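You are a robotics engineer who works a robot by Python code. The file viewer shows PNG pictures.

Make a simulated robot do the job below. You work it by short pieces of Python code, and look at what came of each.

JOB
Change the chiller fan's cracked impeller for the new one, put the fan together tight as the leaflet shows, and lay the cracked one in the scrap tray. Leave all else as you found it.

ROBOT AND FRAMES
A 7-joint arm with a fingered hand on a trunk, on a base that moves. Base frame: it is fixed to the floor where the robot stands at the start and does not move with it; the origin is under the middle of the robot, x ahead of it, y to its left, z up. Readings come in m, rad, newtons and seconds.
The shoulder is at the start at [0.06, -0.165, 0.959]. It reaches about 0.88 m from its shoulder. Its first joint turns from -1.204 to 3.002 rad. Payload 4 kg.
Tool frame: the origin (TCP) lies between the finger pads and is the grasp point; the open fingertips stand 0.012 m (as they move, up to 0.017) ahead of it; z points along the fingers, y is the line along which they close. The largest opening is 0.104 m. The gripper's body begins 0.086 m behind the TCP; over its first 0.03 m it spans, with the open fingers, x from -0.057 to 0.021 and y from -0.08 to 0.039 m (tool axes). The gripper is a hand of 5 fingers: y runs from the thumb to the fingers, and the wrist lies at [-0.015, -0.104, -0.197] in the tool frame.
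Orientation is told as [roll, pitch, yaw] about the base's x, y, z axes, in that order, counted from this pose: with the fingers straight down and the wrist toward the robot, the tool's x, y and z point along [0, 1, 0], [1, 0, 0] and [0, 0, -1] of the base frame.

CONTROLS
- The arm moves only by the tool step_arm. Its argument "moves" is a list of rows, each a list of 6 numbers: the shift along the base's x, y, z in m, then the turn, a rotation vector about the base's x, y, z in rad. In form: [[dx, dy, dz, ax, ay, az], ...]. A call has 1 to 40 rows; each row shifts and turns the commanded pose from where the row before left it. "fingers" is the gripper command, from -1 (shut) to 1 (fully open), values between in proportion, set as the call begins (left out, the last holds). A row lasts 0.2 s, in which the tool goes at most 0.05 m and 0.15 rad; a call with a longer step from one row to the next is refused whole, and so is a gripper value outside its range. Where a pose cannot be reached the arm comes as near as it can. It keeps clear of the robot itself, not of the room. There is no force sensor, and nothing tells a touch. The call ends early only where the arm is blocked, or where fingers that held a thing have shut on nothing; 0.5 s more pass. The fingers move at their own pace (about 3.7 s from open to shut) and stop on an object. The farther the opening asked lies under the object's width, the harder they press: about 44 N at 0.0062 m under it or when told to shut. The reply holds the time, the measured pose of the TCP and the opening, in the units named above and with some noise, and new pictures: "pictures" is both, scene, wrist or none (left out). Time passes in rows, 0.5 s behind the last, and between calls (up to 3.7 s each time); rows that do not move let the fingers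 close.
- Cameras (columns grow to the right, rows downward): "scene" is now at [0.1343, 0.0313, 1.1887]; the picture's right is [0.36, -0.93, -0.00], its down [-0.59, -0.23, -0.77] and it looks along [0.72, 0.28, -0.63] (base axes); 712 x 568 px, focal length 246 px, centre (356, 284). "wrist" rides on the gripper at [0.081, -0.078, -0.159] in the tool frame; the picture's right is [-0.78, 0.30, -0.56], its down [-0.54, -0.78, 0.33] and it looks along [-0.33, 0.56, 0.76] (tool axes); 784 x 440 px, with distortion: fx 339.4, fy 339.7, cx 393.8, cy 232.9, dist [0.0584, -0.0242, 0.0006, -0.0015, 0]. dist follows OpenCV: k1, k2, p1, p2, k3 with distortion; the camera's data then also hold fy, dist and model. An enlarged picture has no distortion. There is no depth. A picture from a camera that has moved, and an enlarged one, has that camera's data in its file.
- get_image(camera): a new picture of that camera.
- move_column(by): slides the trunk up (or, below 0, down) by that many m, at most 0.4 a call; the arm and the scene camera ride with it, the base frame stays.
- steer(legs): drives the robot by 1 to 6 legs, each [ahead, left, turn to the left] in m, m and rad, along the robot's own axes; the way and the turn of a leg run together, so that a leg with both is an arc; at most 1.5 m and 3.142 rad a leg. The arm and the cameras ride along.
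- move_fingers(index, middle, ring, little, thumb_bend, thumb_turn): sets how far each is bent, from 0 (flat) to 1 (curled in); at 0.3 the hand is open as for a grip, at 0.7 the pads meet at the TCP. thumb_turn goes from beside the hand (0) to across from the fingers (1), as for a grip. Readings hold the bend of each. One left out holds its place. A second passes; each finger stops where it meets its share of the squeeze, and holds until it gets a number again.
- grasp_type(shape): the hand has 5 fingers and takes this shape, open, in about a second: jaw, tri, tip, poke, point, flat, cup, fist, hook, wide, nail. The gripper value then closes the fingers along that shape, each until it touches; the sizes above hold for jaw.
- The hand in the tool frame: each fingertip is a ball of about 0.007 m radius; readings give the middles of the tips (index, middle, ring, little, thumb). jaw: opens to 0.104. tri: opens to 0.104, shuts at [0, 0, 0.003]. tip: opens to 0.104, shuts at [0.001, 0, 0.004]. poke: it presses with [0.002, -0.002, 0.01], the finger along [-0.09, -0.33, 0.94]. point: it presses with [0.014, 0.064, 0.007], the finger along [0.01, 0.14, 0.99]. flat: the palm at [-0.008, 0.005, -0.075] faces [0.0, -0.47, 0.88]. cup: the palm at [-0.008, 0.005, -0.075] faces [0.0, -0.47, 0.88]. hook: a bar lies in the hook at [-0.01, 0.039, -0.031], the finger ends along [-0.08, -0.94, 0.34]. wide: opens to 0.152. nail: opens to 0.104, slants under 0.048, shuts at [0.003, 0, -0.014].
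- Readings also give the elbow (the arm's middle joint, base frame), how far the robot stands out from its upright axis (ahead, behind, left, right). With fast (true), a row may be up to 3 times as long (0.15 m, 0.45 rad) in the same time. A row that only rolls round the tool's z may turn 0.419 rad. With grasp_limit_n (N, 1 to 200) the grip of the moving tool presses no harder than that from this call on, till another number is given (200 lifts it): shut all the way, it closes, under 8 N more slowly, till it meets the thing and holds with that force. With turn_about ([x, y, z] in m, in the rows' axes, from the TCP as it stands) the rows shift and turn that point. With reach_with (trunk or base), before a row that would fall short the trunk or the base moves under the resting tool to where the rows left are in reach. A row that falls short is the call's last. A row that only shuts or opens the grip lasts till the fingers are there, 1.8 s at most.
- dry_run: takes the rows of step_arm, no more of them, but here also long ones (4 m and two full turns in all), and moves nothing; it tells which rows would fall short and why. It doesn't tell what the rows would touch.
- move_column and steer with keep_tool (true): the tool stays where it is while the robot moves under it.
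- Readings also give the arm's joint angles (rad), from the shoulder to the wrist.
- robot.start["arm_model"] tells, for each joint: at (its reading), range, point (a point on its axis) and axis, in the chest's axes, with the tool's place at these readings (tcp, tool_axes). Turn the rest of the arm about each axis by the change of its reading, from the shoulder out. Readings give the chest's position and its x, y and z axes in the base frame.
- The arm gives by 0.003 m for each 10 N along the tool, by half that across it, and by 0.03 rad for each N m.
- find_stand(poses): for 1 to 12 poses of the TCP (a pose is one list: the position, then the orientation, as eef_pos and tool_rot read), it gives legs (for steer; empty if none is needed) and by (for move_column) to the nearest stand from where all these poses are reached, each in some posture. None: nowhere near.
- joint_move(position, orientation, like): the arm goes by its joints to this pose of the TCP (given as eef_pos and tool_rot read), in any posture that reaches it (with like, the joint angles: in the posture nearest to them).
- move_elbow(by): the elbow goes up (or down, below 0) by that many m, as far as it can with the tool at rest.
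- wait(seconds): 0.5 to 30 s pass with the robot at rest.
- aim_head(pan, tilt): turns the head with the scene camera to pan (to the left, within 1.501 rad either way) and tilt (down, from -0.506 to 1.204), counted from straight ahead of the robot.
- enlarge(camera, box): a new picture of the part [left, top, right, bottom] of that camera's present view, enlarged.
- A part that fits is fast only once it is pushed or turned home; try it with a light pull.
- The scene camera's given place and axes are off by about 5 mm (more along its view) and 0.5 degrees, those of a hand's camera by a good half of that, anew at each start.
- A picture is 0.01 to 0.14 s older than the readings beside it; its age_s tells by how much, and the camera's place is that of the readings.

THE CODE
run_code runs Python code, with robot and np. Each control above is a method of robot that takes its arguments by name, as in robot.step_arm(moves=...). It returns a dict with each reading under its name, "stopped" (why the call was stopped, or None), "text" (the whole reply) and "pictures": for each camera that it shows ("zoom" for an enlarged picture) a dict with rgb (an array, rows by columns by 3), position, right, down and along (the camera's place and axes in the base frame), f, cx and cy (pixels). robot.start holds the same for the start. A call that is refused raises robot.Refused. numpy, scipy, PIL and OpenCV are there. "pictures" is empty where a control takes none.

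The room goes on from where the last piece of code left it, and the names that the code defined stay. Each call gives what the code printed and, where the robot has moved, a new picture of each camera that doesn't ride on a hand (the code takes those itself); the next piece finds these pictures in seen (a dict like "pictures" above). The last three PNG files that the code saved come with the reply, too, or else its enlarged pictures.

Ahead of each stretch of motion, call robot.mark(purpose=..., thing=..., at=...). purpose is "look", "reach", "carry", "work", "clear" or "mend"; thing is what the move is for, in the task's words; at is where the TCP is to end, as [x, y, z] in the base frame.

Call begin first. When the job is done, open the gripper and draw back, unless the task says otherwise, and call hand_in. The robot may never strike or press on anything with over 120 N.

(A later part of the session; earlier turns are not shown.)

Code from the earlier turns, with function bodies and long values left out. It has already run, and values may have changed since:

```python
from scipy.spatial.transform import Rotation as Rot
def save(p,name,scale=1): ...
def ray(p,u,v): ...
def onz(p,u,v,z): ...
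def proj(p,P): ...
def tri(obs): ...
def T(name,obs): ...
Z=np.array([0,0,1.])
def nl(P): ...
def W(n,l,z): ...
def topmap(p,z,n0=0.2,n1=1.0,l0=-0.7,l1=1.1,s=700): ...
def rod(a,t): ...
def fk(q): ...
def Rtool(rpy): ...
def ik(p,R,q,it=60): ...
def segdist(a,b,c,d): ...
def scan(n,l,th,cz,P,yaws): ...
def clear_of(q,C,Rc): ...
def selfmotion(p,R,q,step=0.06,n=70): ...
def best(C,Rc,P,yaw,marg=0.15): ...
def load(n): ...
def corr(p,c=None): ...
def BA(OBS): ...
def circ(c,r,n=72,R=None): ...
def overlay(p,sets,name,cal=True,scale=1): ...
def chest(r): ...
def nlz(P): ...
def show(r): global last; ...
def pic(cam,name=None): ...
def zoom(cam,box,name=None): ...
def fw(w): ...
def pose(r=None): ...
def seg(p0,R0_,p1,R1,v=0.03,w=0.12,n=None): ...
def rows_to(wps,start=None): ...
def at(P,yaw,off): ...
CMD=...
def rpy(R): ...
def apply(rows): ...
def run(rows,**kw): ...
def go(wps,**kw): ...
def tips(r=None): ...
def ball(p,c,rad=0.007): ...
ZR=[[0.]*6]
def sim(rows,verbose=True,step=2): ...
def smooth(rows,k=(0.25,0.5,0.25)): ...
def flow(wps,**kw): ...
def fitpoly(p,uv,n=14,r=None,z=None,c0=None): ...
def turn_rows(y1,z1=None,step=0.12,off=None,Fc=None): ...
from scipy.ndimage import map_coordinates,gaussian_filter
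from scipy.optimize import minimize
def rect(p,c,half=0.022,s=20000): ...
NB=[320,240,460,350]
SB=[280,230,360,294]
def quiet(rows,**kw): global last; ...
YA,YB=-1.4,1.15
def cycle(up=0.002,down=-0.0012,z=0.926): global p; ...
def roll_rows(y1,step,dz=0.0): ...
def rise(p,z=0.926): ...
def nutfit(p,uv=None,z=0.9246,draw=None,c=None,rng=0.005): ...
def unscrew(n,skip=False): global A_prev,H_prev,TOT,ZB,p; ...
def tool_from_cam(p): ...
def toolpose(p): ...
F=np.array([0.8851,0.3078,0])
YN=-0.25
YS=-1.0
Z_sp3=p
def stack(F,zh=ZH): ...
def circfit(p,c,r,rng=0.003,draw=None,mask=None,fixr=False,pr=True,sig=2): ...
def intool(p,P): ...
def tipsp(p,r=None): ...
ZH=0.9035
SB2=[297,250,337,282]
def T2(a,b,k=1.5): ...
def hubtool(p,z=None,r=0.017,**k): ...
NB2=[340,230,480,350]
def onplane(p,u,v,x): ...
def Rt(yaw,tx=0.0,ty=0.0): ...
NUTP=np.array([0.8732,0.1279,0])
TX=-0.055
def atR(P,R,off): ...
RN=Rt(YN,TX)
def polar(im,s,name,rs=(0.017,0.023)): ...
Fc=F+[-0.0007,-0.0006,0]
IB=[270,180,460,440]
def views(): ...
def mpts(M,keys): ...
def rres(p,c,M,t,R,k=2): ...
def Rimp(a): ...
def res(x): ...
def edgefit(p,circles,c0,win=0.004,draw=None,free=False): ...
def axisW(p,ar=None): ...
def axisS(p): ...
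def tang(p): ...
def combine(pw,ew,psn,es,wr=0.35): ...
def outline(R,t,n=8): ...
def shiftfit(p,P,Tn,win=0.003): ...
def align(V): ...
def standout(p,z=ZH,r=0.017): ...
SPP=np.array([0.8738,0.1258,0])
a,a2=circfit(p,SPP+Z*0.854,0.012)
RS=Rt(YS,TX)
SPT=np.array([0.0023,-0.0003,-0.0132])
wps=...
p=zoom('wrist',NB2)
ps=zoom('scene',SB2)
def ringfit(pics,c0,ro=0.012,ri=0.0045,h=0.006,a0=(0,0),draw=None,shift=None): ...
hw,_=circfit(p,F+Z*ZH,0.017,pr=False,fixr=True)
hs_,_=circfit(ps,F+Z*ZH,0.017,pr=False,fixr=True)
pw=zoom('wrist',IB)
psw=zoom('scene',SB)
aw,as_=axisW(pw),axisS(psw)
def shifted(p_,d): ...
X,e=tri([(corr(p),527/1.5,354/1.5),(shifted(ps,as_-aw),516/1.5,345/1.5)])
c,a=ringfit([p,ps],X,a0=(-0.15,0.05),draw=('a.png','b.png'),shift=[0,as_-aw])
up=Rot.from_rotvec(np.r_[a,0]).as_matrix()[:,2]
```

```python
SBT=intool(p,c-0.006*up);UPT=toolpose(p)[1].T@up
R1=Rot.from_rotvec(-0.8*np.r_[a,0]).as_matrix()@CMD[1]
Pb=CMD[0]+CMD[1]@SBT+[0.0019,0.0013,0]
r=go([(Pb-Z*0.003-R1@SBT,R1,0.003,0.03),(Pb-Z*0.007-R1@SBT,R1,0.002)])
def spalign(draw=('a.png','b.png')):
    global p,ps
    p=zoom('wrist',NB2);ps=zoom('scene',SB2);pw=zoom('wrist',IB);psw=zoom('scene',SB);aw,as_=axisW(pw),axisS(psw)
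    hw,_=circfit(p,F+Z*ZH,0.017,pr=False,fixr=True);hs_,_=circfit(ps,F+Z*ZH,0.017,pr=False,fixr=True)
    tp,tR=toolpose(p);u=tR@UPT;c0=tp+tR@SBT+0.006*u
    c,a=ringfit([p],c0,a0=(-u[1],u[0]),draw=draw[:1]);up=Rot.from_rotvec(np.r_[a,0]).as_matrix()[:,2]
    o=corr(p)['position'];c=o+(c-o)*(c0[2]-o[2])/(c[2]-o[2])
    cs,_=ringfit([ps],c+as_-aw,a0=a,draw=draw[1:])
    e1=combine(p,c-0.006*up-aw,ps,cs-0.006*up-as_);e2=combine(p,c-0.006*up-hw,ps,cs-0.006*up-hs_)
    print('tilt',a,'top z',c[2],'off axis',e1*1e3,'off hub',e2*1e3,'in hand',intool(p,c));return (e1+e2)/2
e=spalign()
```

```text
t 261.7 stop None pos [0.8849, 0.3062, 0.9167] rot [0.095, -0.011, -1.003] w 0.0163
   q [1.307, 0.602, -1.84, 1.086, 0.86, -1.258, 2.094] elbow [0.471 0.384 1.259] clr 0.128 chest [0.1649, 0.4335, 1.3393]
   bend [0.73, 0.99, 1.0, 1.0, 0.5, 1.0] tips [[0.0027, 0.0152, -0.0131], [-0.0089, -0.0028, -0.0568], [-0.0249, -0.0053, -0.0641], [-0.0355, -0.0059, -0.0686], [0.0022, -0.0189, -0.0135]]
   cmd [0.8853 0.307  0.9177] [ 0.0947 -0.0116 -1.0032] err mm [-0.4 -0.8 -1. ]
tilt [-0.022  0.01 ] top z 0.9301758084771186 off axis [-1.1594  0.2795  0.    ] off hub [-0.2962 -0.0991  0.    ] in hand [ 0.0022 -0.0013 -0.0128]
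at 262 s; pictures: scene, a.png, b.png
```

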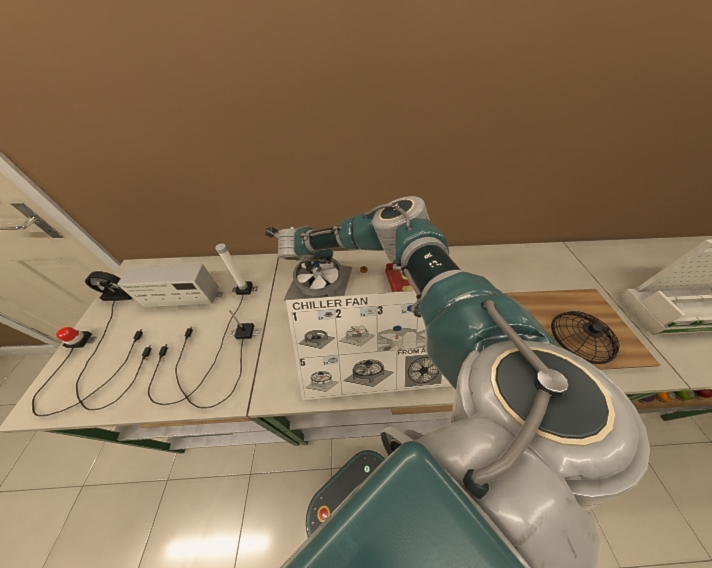

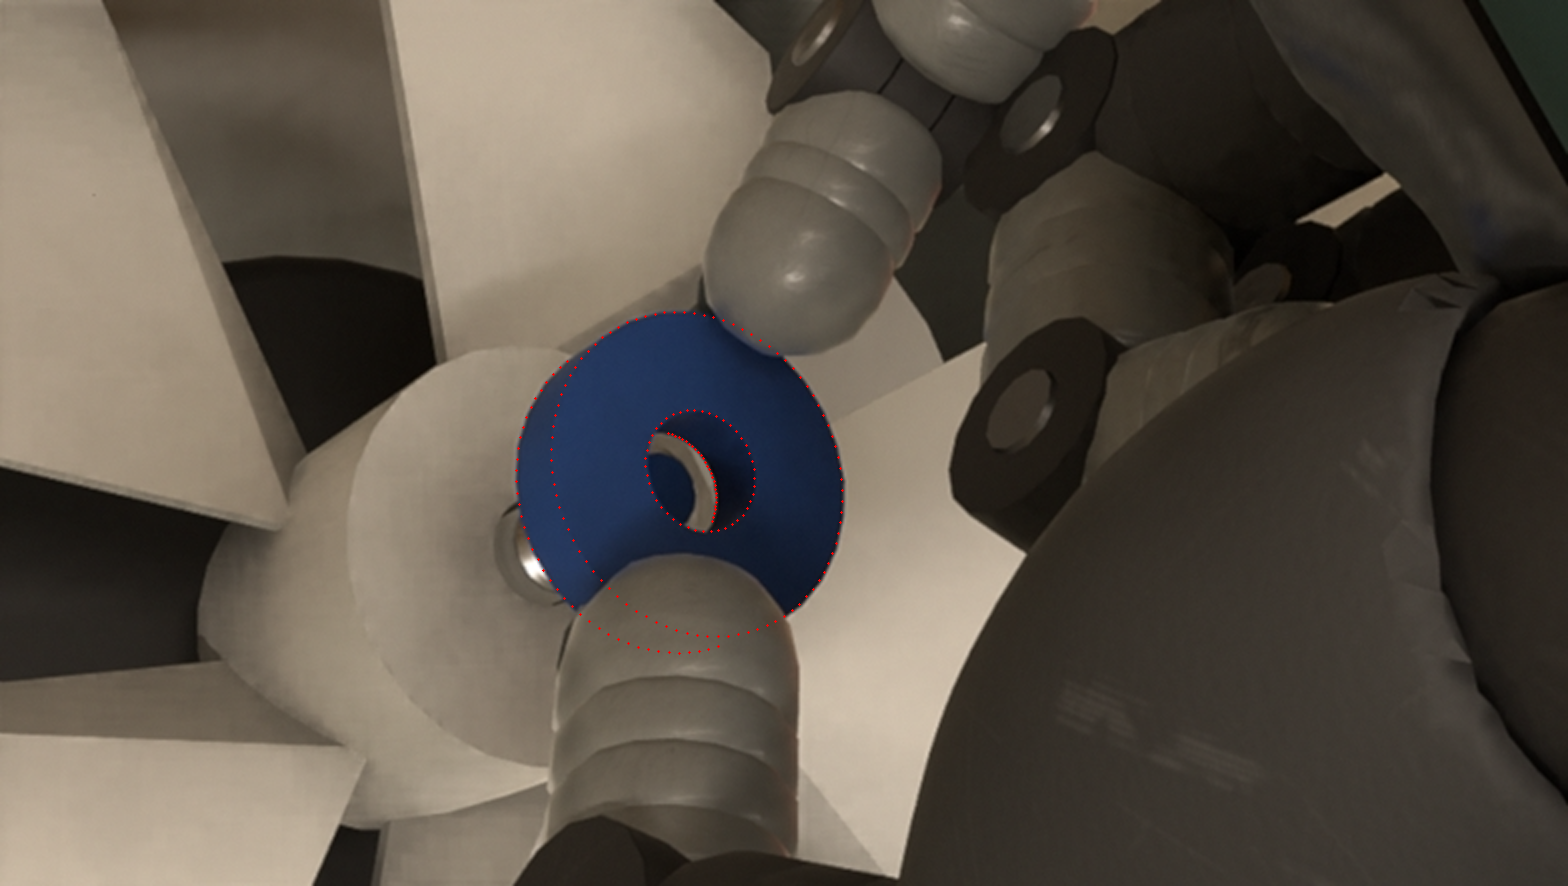

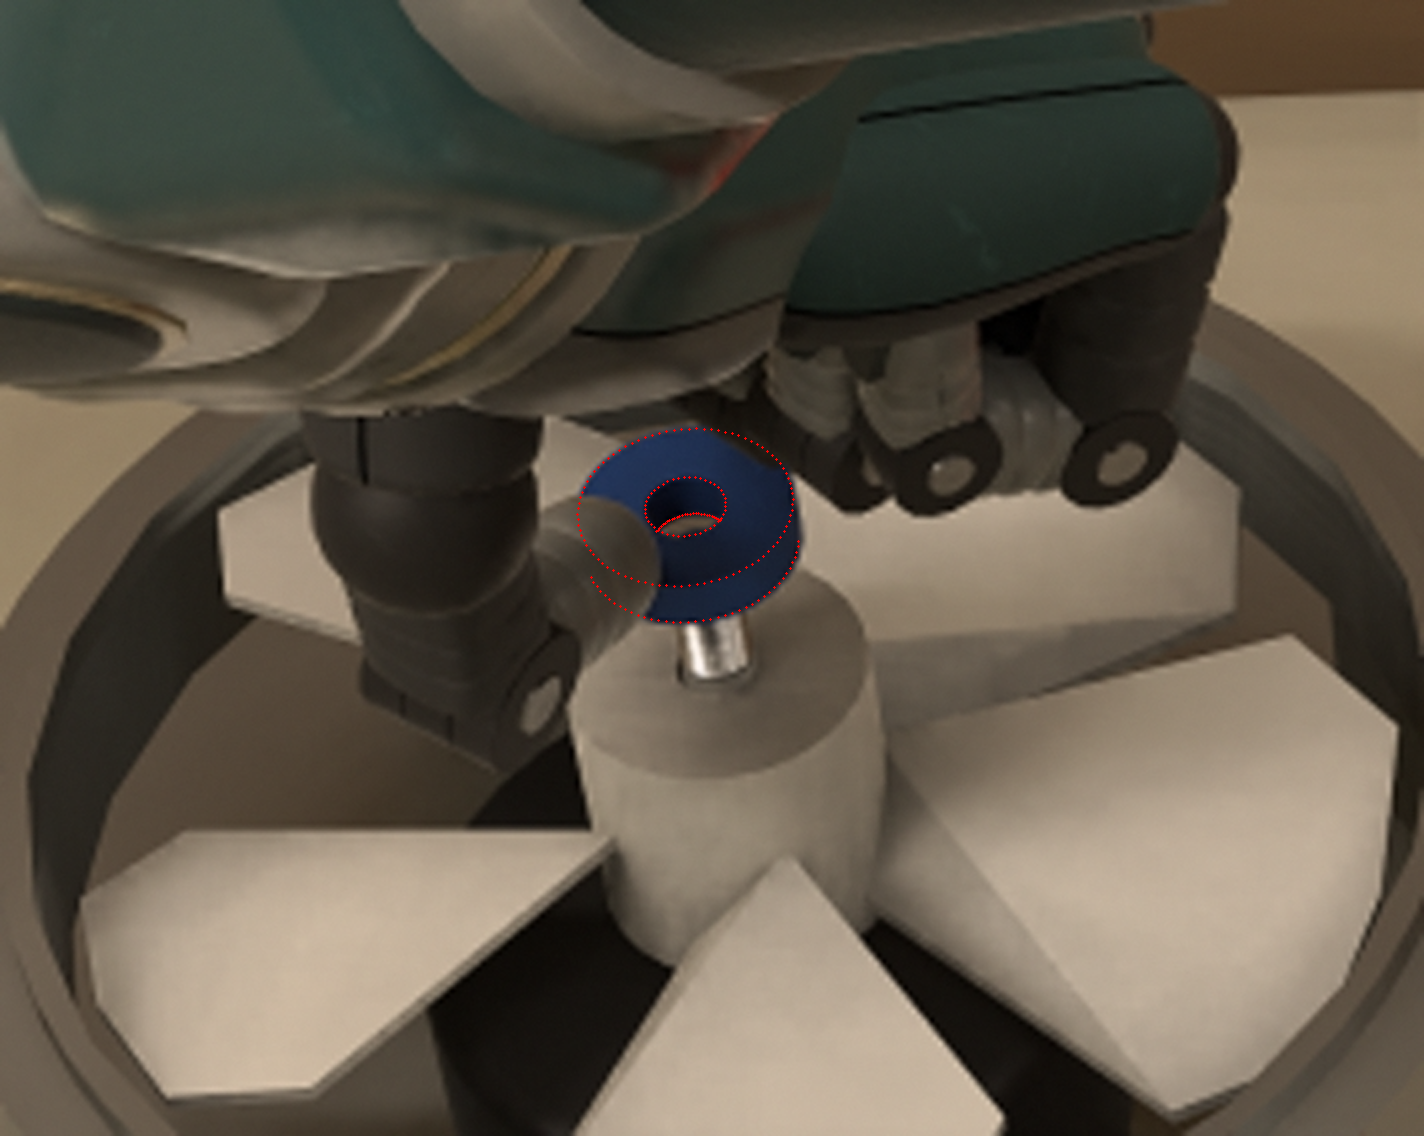

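```python
r=run([[0.0004,0,-0.0015,0,0,0],[0,0,-0.002,0,0,0],[0,0,-0.0025,0,0,0],[0,0,-0.003,0,0,0]])
e=spalign()
```

```text
t 262.9 stop None pos [0.8845, 0.3075, 0.9074] rot [0.095, -0.011, -1.003] w 0.0163
   q [1.29, 0.588, -1.838, 1.059, 0.855, -1.243, 2.096] elbow [0.469 0.388 1.251] clr 0.122 chest [0.1647, 0.4332, 1.3392]
   bend [0.73, 0.99, 1.0, 1.0, 0.5, 1.0] tips [[0.0027, 0.0152, -0.0131], [-0.0089, -0.0028, -0.0568], [-0.0249, -0.0053, -0.0641], [-0.0355, -0.0059, -0.0686], [0.0014, -0.0172, -0.0142]]
   cmd [0.8857 0.307  0.9087] [ 0.0947 -0.0116 -1.0032] err mm [-1.2  0.5 -1.3]
tilt [-0.0251  0.1367] top z 0.919698856784649 off axis [-0.7888  0.4393  0.    ] off hub [-0.4161  0.027   0.    ] in hand [ 0.0024 -0.0007 -0.0128]
at 263 s; pictures: scene, a.png, b.png
```

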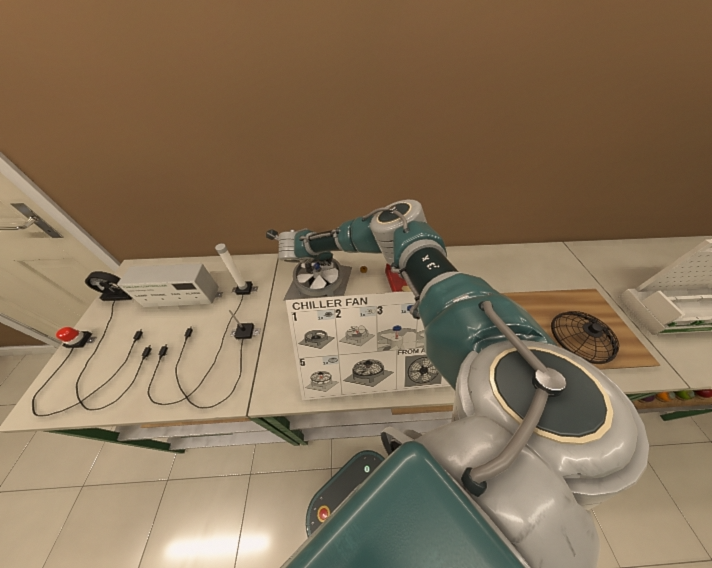

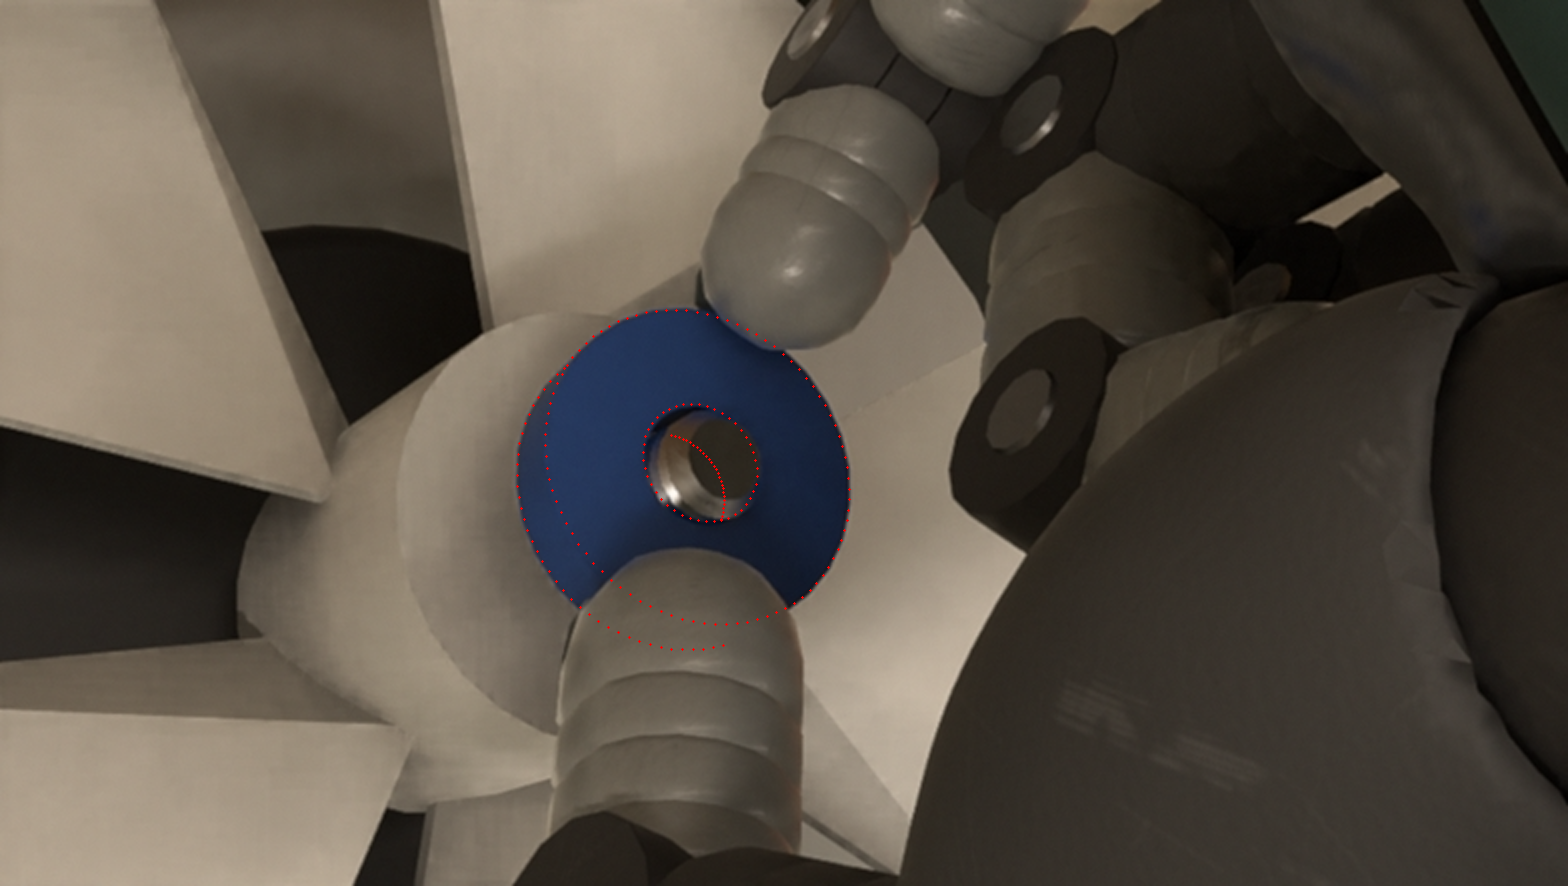

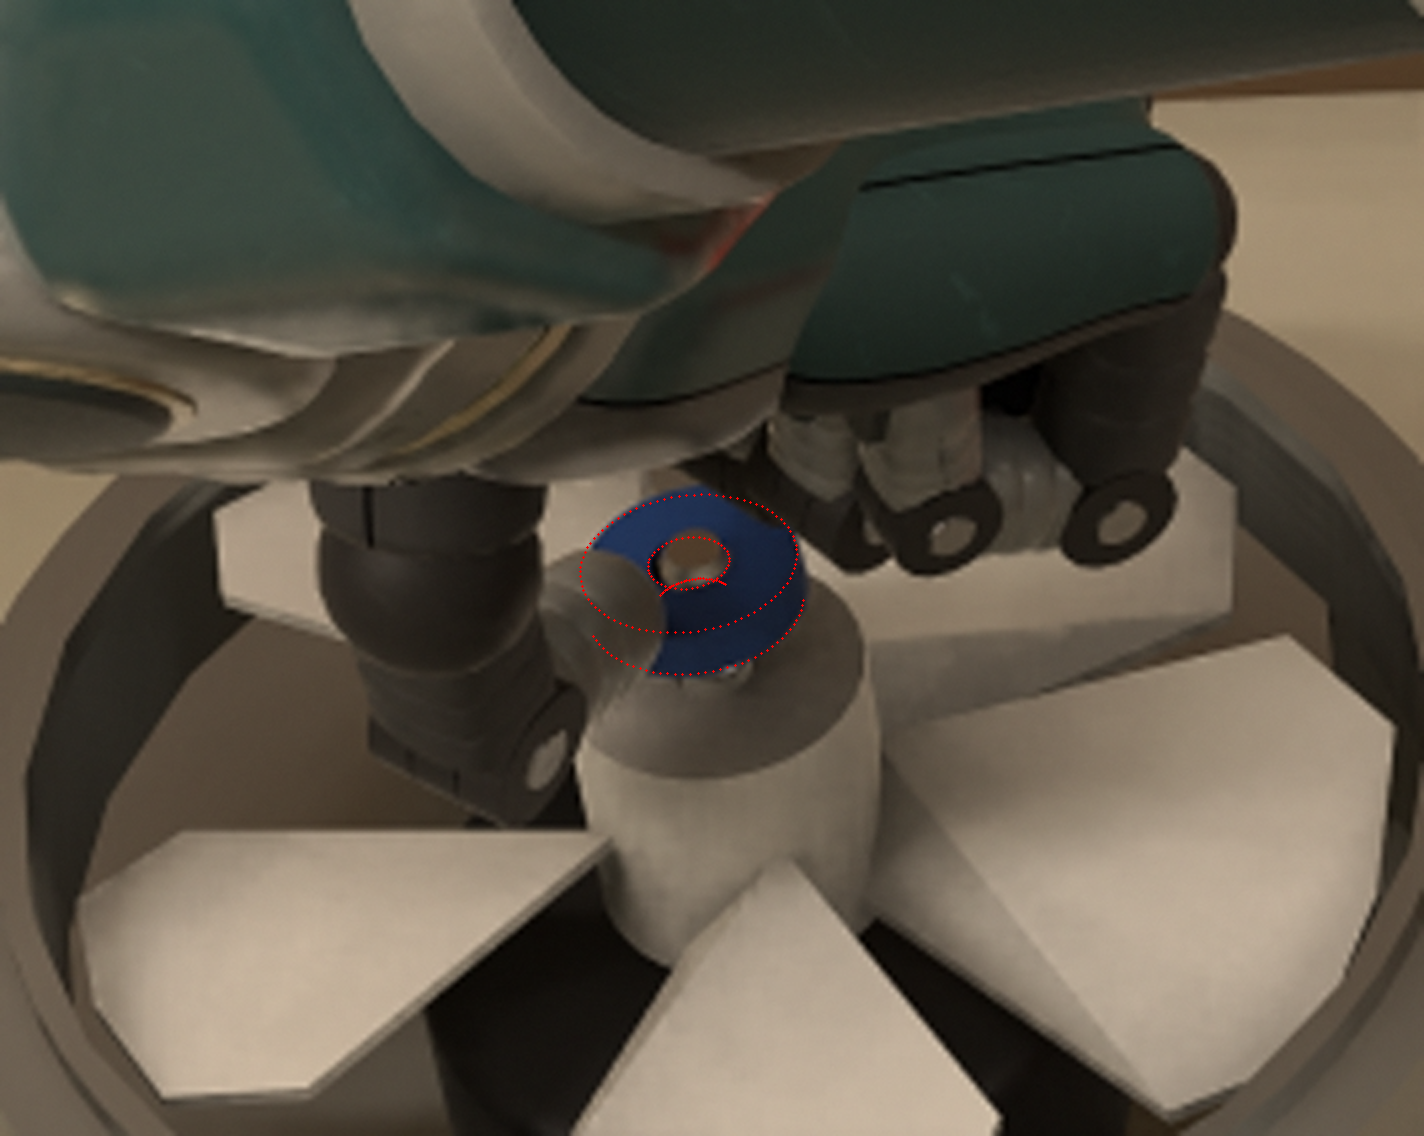

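```python
r=run([[0.0006,-0.0002,-0.002,0,0,0],[0,0,-0.003,0,0,0],[0,0,-0.003,0,0,0],[0,0,-0.002,0,0,0],[0,0,-0.002,0,0,0]])
p=zoom('wrist',NB2);save(p,'a.png',1.5);ps=zoom('scene',SB2);save(ps,'b.png',1.5)
print(hubtool(p),hubtool(p,ZH+0.006,0.012),standout(p,ZH+0.006,0.012),standout(Z_sp3,ZH+0.006,0.012))
```

```text
t 264.0 stop None pos [0.8854, 0.3066, 0.898] rot [0.097, -0.011, -1.003] w 0.017
   q [1.269, 0.571, -1.833, 1.021, 0.848, -1.22, 2.093] elbow [0.47  0.392 1.248] clr 0.116 chest [0.1648, 0.4335, 1.3384]
   bend [0.73, 0.99, 1.0, 1.0, 0.5, 1.0] tips [[0.0027, 0.0152, -0.0131], [-0.0089, -0.0028, -0.0568], [-0.0249, -0.0053, -0.0641], [-0.0355, -0.0059, -0.0686], [0.0021, -0.017, -0.0144]]
   cmd [0.8863 0.3068 0.8967] [ 0.0947 -0.0116 -1.0032] err mm [-0.9 -0.2  1.3]
(array([ 0.    , -0.0014, -0.0059]), array([ 0.0002, -0.0015, -0.0062])) (array([ 0.0003, -0.    , -0.0119]), array([ 0.0028, -0.0024, -0.0165])) 12.02101134722755 13.12135131120562
at 264 s; pictures: scene, a.png, b.png
```

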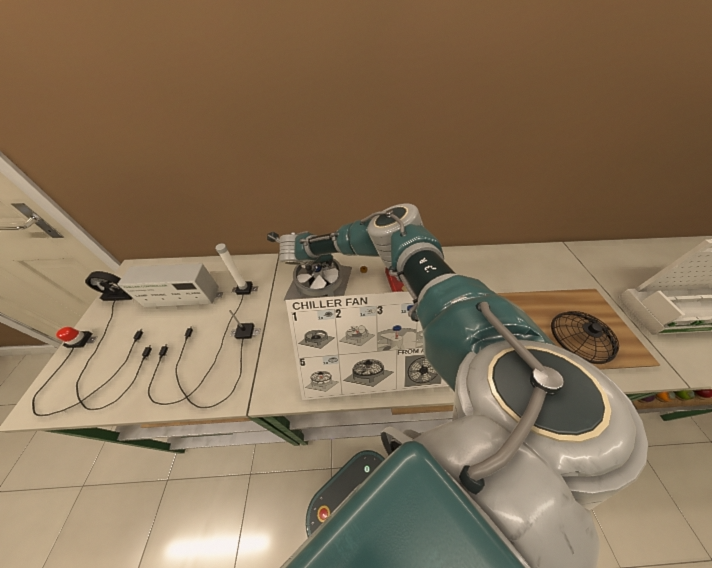

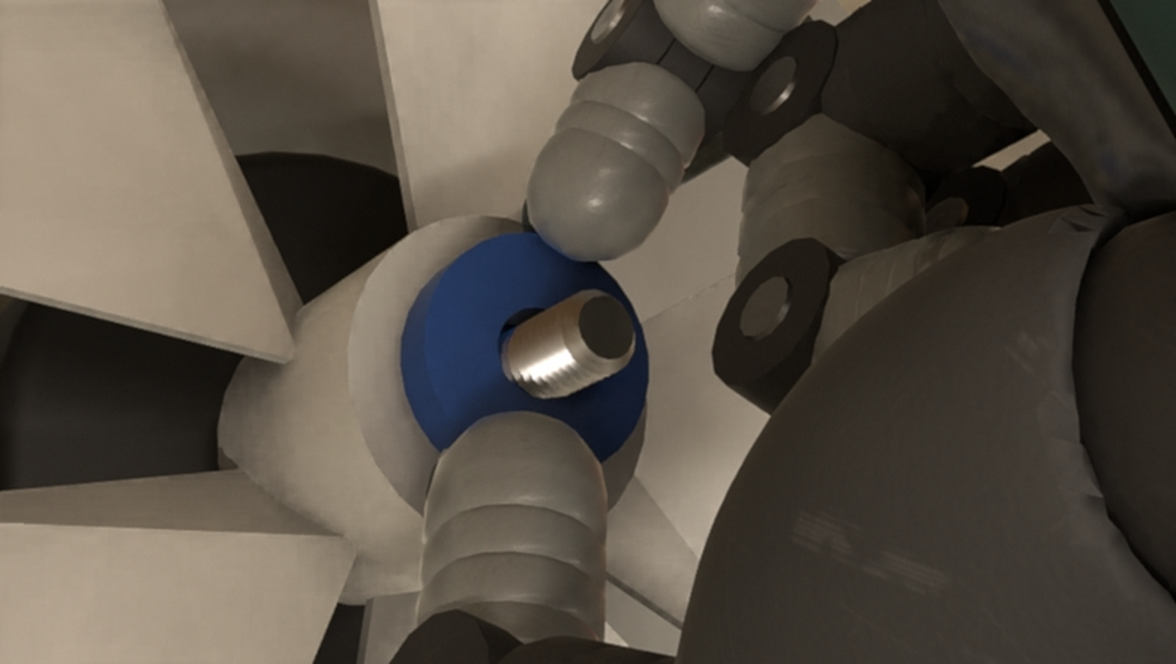

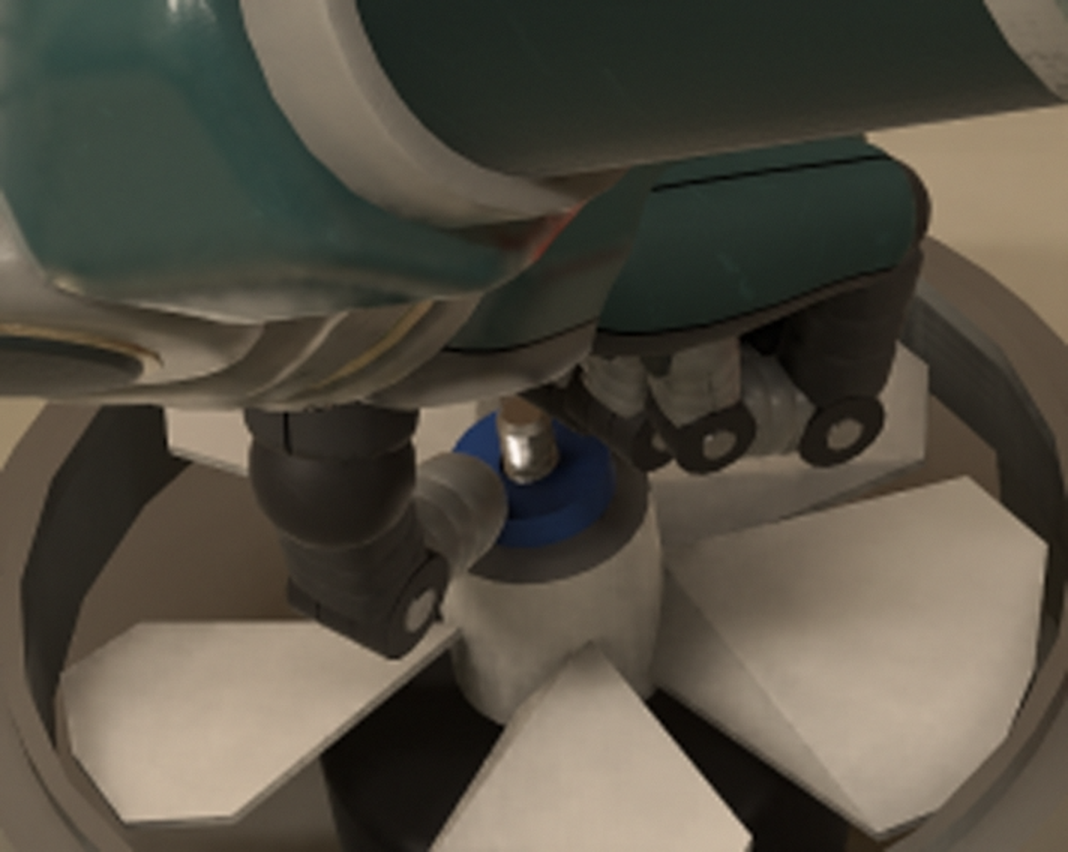

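```python
r=run([[-0.0004,0.0003,-0.0012,0,0,0],[0,0,-0.0012,0,0,0]])
robot.mark(purpose='clear',thing='blue spacer',at=list(map(float,F+Z*0.94)))
r=run(ZR+smooth(rows_to([(CMD[0]+Z*0.02,CMD[1],0.01),(F+Z*0.945,Rt(-0.95),0.015,0.06)],tuple(CMD))),fingers=fw(0.036),grasp_limit_n=10)
p=zoom('wrist',NB);save(p,'a.png',1.5);ps=zoom('scene',SB2);save(ps,'b.png',1.5)
print(hubtool(p),hubtool(p,ZH+0.006,0.012),standout(p,ZH+0.006,0.012),standout(p))
```

```text
t 264.6 stop None pos [0.8846, 0.3077, 0.8965] rot [0.097, -0.011, -1.003] w 0.0172
   q [1.264, 0.569, -1.833, 1.016, 0.846, -1.218, 2.094] elbow [0.467 0.395 1.245] clr 0.114 chest [0.1648, 0.4336, 1.3384]
   bend [0.73, 0.99, 1.0, 1.0, 0.5, 1.0] tips [[0.0027, 0.0159, -0.0131], [-0.0089, -0.0028, -0.0568], [-0.0249, -0.0053, -0.0641], [-0.0355, -0.0059, -0.0686], [0.0021, -0.017, -0.0144]]
   cmd [0.8859 0.3071 0.8943] [ 0.0947 -0.0116 -1.0032] err mm [-1.3  0.6  2.2]
t 267.7 stop None pos [0.8844, 0.3092, 0.9435] rot [-0.001, -0.004, -0.951] w 0.0358
   q [1.361, 0.59, -1.836, 1.072, 0.93, -1.326, 1.939] elbow [0.474 0.389 1.271] clr 0.150 chest [0.1651, 0.433, 1.3392]
   bend [0.67, 0.93, 0.95, 0.96, 0.47, 1.0] tips [[0.0023, 0.0247, -0.0129], [-0.0082, -0.0035, -0.0467], [-0.0252, -0.0067, -0.0547], [-0.0366, -0.0076, -0.0617], [0.0004, -0.0254, -0.0148]]
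   cmd [0.8851 0.3078 0.945 ] [ 0.    0.   -0.95] err mm [-0.7  1.4 -1.5]
(array([ 0.0006, -0.    ,  0.0398]), array([0.0004, 0.0002, 0.0402])) (array([0.0006, 0.0005, 0.0338]), array([0.0008, 0.0003, 0.0331])) 13.179619384691478 19.790254604278413
at 268 s; pictures: scene, a.png, b.png
```

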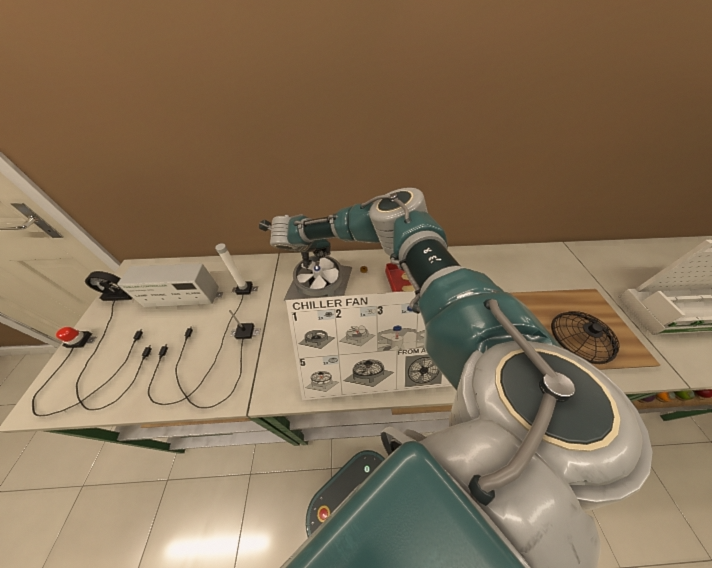

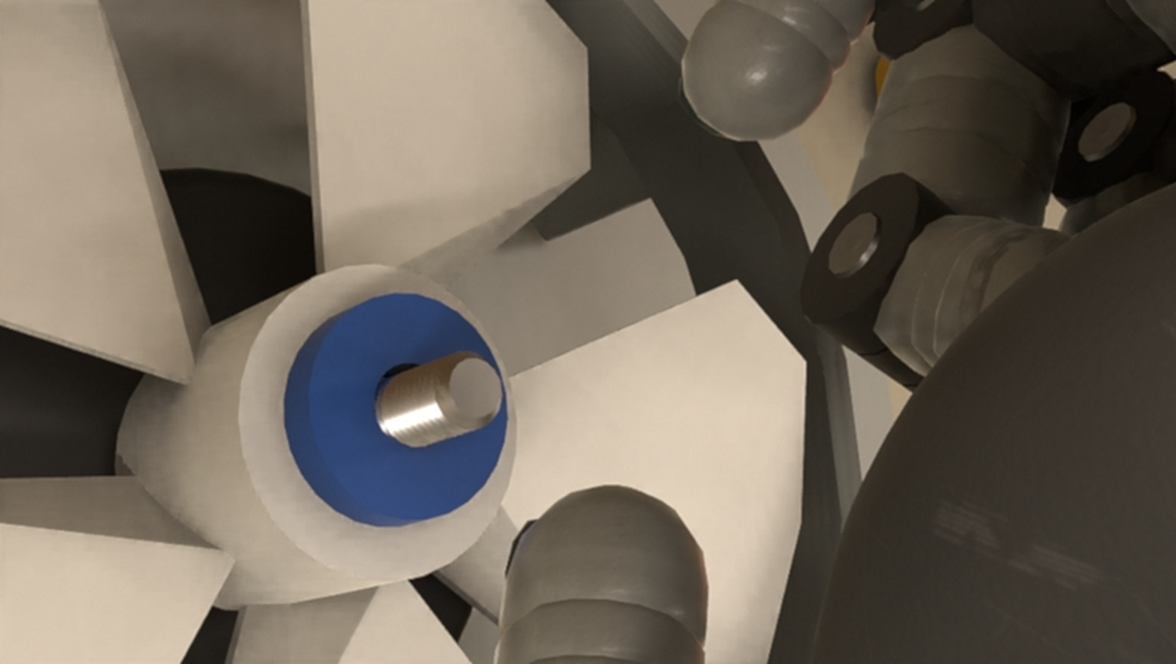

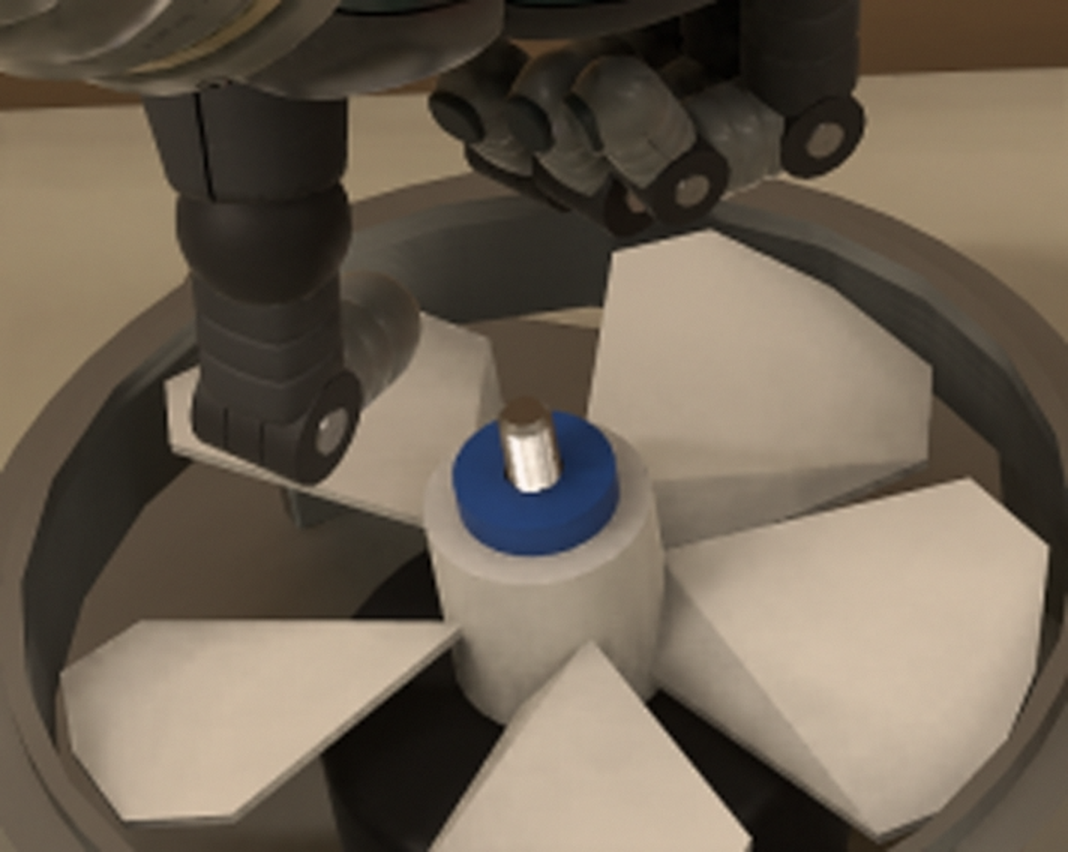

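```python
robot.mark(purpose='reach',thing='brass nut',at=list(map(float,NUTP+Z*0.835)))
r=flow([(W(0.74,0.54,0.945),-0.7,0.035,0.13),(NUTP+Z*0.92,YN,0.035,0.12)])
r=show(robot.grasp_type(shape='tri'))
r=go([(NUTP+Z*0.856,YN,0.0075)],fingers=fw(0.042))
p=zoom('wrist',NB);save(p,'a.png',1)
c,c2,_,_=nutfit(p,c=NUTP+Z*0.838,rng=0.004);print(intool(p,c),intool(p,c2),toolpose(p)[0])
```

```text
t 270.6 stop None pos [0.8722, 0.1295, 0.9189] rot [0.001, 0.002, -0.252] w 0.0358
   q [1.354, 1.059, -1.963, 1.197, 0.965, -0.571, 1.18] elbow [0.45  0.235 1.289] clr 0.151 chest [0.1645, 0.4305, 1.3398]
   bend [0.67, 0.93, 0.95, 0.96, 0.47, 1.0] tips [[0.0023, 0.0247, -0.0129], [-0.0082, -0.0035, -0.0467], [-0.0252, -0.0067, -0.0547], [-0.0366, -0.0076, -0.0617], [0.0004, -0.0254, -0.0148]]
   cmd [0.8732 0.1279 0.92  ] [ 0.    0.   -0.25] err mm [-1.   1.6 -1.1]
t 271.5 stop None pos [0.8722, 0.1293, 0.9189] rot [0.001, 0.002, -0.252] w 0.0929
   q [1.354, 1.059, -1.963, 1.197, 0.965, -0.571, 1.18] elbow [0.45  0.235 1.289] clr 0.151 chest [0.1645, 0.4305, 1.3398]
   bend [0.33, 0.34, 0.95, 0.96, 0.35, 0.98] tips [[0.008, 0.0557, 0.0035], [-0.0092, 0.0534, 0.0044], [-0.0252, -0.0067, -0.0547], [-0.0366, -0.0076, -0.0617], [0.0015, -0.0578, 0.0022]]
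t 273.7 stop None pos [0.8733, 0.128, 0.8549] rot [0.003, 0.002, -0.252] w 0.0425
   q [1.199, 0.949, -1.939, 1.009, 0.941, -0.447, 1.223] elbow [0.456 0.262 1.252] clr 0.116 chest [0.1647, 0.4307, 1.3398]
   bend [0.54, 0.54, 0.95, 0.96, 0.54, 1.0] tips [[0.0081, 0.029, 0.0039], [-0.0086, 0.0281, 0.004], [-0.0251, -0.0066, -0.0563], [-0.0371, -0.0081, -0.0615], [-0.0003, -0.0295, 0.0028]]
   cmd [0.8732 0.1279 0.856 ] [ 0.    0.   -0.25] err mm [ 0.1  0.1 -1.1]
nut at [0.8733 0.1273 0.838 ] by size [0.8732 0.1275 0.8384] angle 0.314
[ 0.0003 -0.0004  0.0163] [ 0.0005 -0.0005  0.016 ] [0.8737 0.1269 0.8543]
at 274 s; pictures: scene, a.png
```

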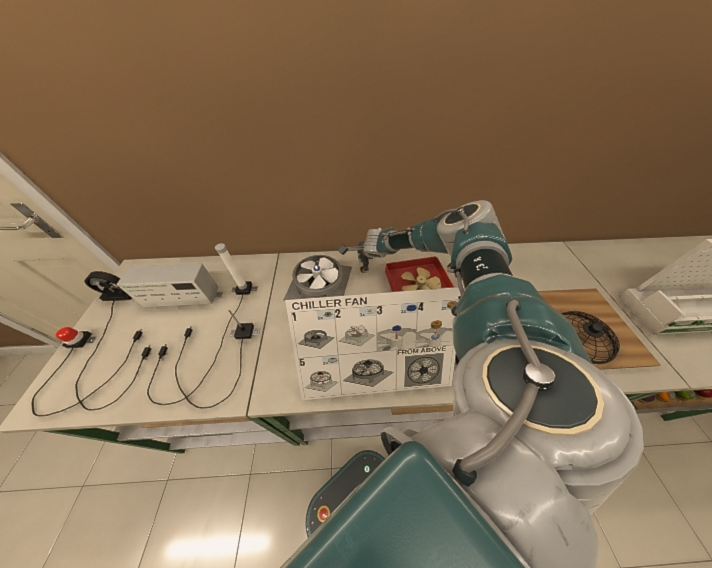

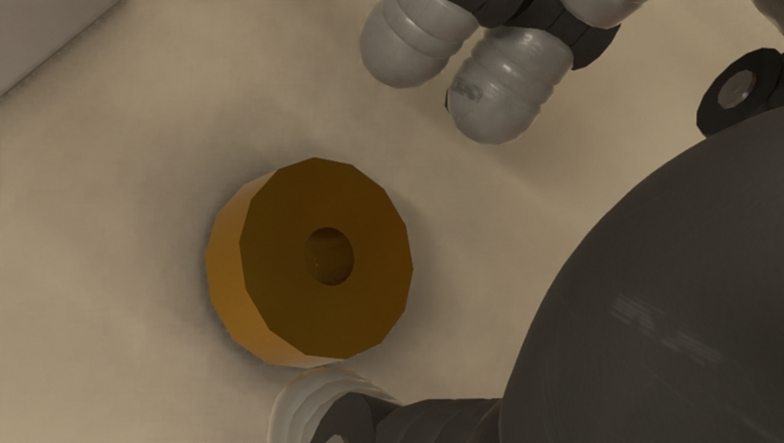

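```python
d=CMD[1]@np.array([0.0004,-0.0003,0])
r=run([[d[0],d[1],-0.007,0,0,0],[0,0,-0.007,0,0,0],[0,0,-0.004,0,0,0],[0,0,-0.002,0,0,0]])
r=run(ZR,fingers=-1,grasp_limit_n=12)
p=zoom('wrist',NB);save(p,'c.png',1);NUT_g=p
c,c2,_,_=nutfit(p,c=NUTP+Z*0.838,rng=0.004);print(intool(p,c),intool(p,c2),toolpose(p)[0])
NT=(intool(p,c)+intool(p,c2))/2
assert NT[2]<-0.0015 and 0.016<r['gripper_width']<0.028
robot.mark(purpose='carry',thing='brass nut',at=list(map(float,F+Z*0.926)))
r=flow([(CMD[0]+Z*0.025,YN,0.012),(NUTP+Z*0.925,YN+0.15,0.03),(W(0.735,0.55,0.965),0.8,0.03,0.13),(F+Z*0.962,YB,0.02,0.12),(F+Z*0.946,YB,0.008)])
p=zoom('wrist',NB);save(p,'a.png',1.5);ps=zoom('scene',[297,245,337,277]);save(ps,'b.png',1.5)
```

```text
t 275.0 stop None pos [0.8724, 0.1282, 0.8351] rot [0.003, 0.002, -0.252] w 0.0424
   q [1.15, 0.909, -1.93, 0.941, 0.942, -0.408, 1.229] elbow [0.452 0.273 1.24 ] clr 0.104 chest [0.1646, 0.4308, 1.3398]
   bend [0.54, 0.54, 0.95, 0.96, 0.54, 1.0] tips [[0.0081, 0.029, 0.0039], [-0.0086, 0.0281, 0.004], [-0.0251, -0.0066, -0.0563], [-0.0371, -0.0081, -0.0615], [-0.0003, -0.0295, 0.0028]]
   cmd [0.873  0.1284 0.836 ] [ 0.    0.   -0.25] err mm [-0.6 -0.2 -0.9]
t 277.0 stop None pos [0.872, 0.1281, 0.8348] rot [0.003, 0.002, -0.252] w 0.0222
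   q [1.148, 0.909, -1.93, 0.942, 0.939, -0.408, 1.232] elbow [0.452 0.273 1.24 ] clr 0.103 chest [0.1646, 0.4307, 1.3398]
   bend [0.61, 0.63, 0.99, 1.0, 0.61, 1.0] tips [[0.0098, 0.0177, 0.0039], [-0.0078, 0.0167, 0.0026], [-0.0249, -0.0072, -0.0611], [-0.0357, -0.0077, -0.067], [-0.0001, -0.018, 0.0035]]
   cmd [0.873  0.1284 0.836 ] [ 0.    0.   -0.25] err mm [-1.  -0.3 -1.2]
nut at [0.8756 0.1269 0.838 ] by size [0.8746 0.1286 0.8408] angle 0.350
[-0.0003  0.0027 -0.0021] [ 0.0012  0.0013 -0.0049] [0.8731 0.1278 0.8359]
t 281.7 stop None pos [0.8844, 0.3078, 0.9449] rot [-0.001, 0.0, 1.152] w 0.0212
   q [1.222, 0.759, -1.543, 0.78, 2.173, -0.89, -1.185] elbow [0.468 0.329 1.25 ] clr 0.150 chest [0.1646, 0.4324, 1.338]
   bend [0.61, 0.63, 1.0, 1.0, 0.62, 1.0] tips [[0.0098, 0.0177, 0.0039], [-0.0092, 0.0175, 0.0027], [-0.0248, -0.0041, -0.0653], [-0.0376, -0.0049, -0.0707], [-0.0001, -0.018, 0.0035]]
   cmd [0.8851 0.3078 0.946 ] [0.   0.   1.15] err mm [-0.7  0.  -1.1]
at 282 s; pictures: scene, c.png, a.png, b.png
```

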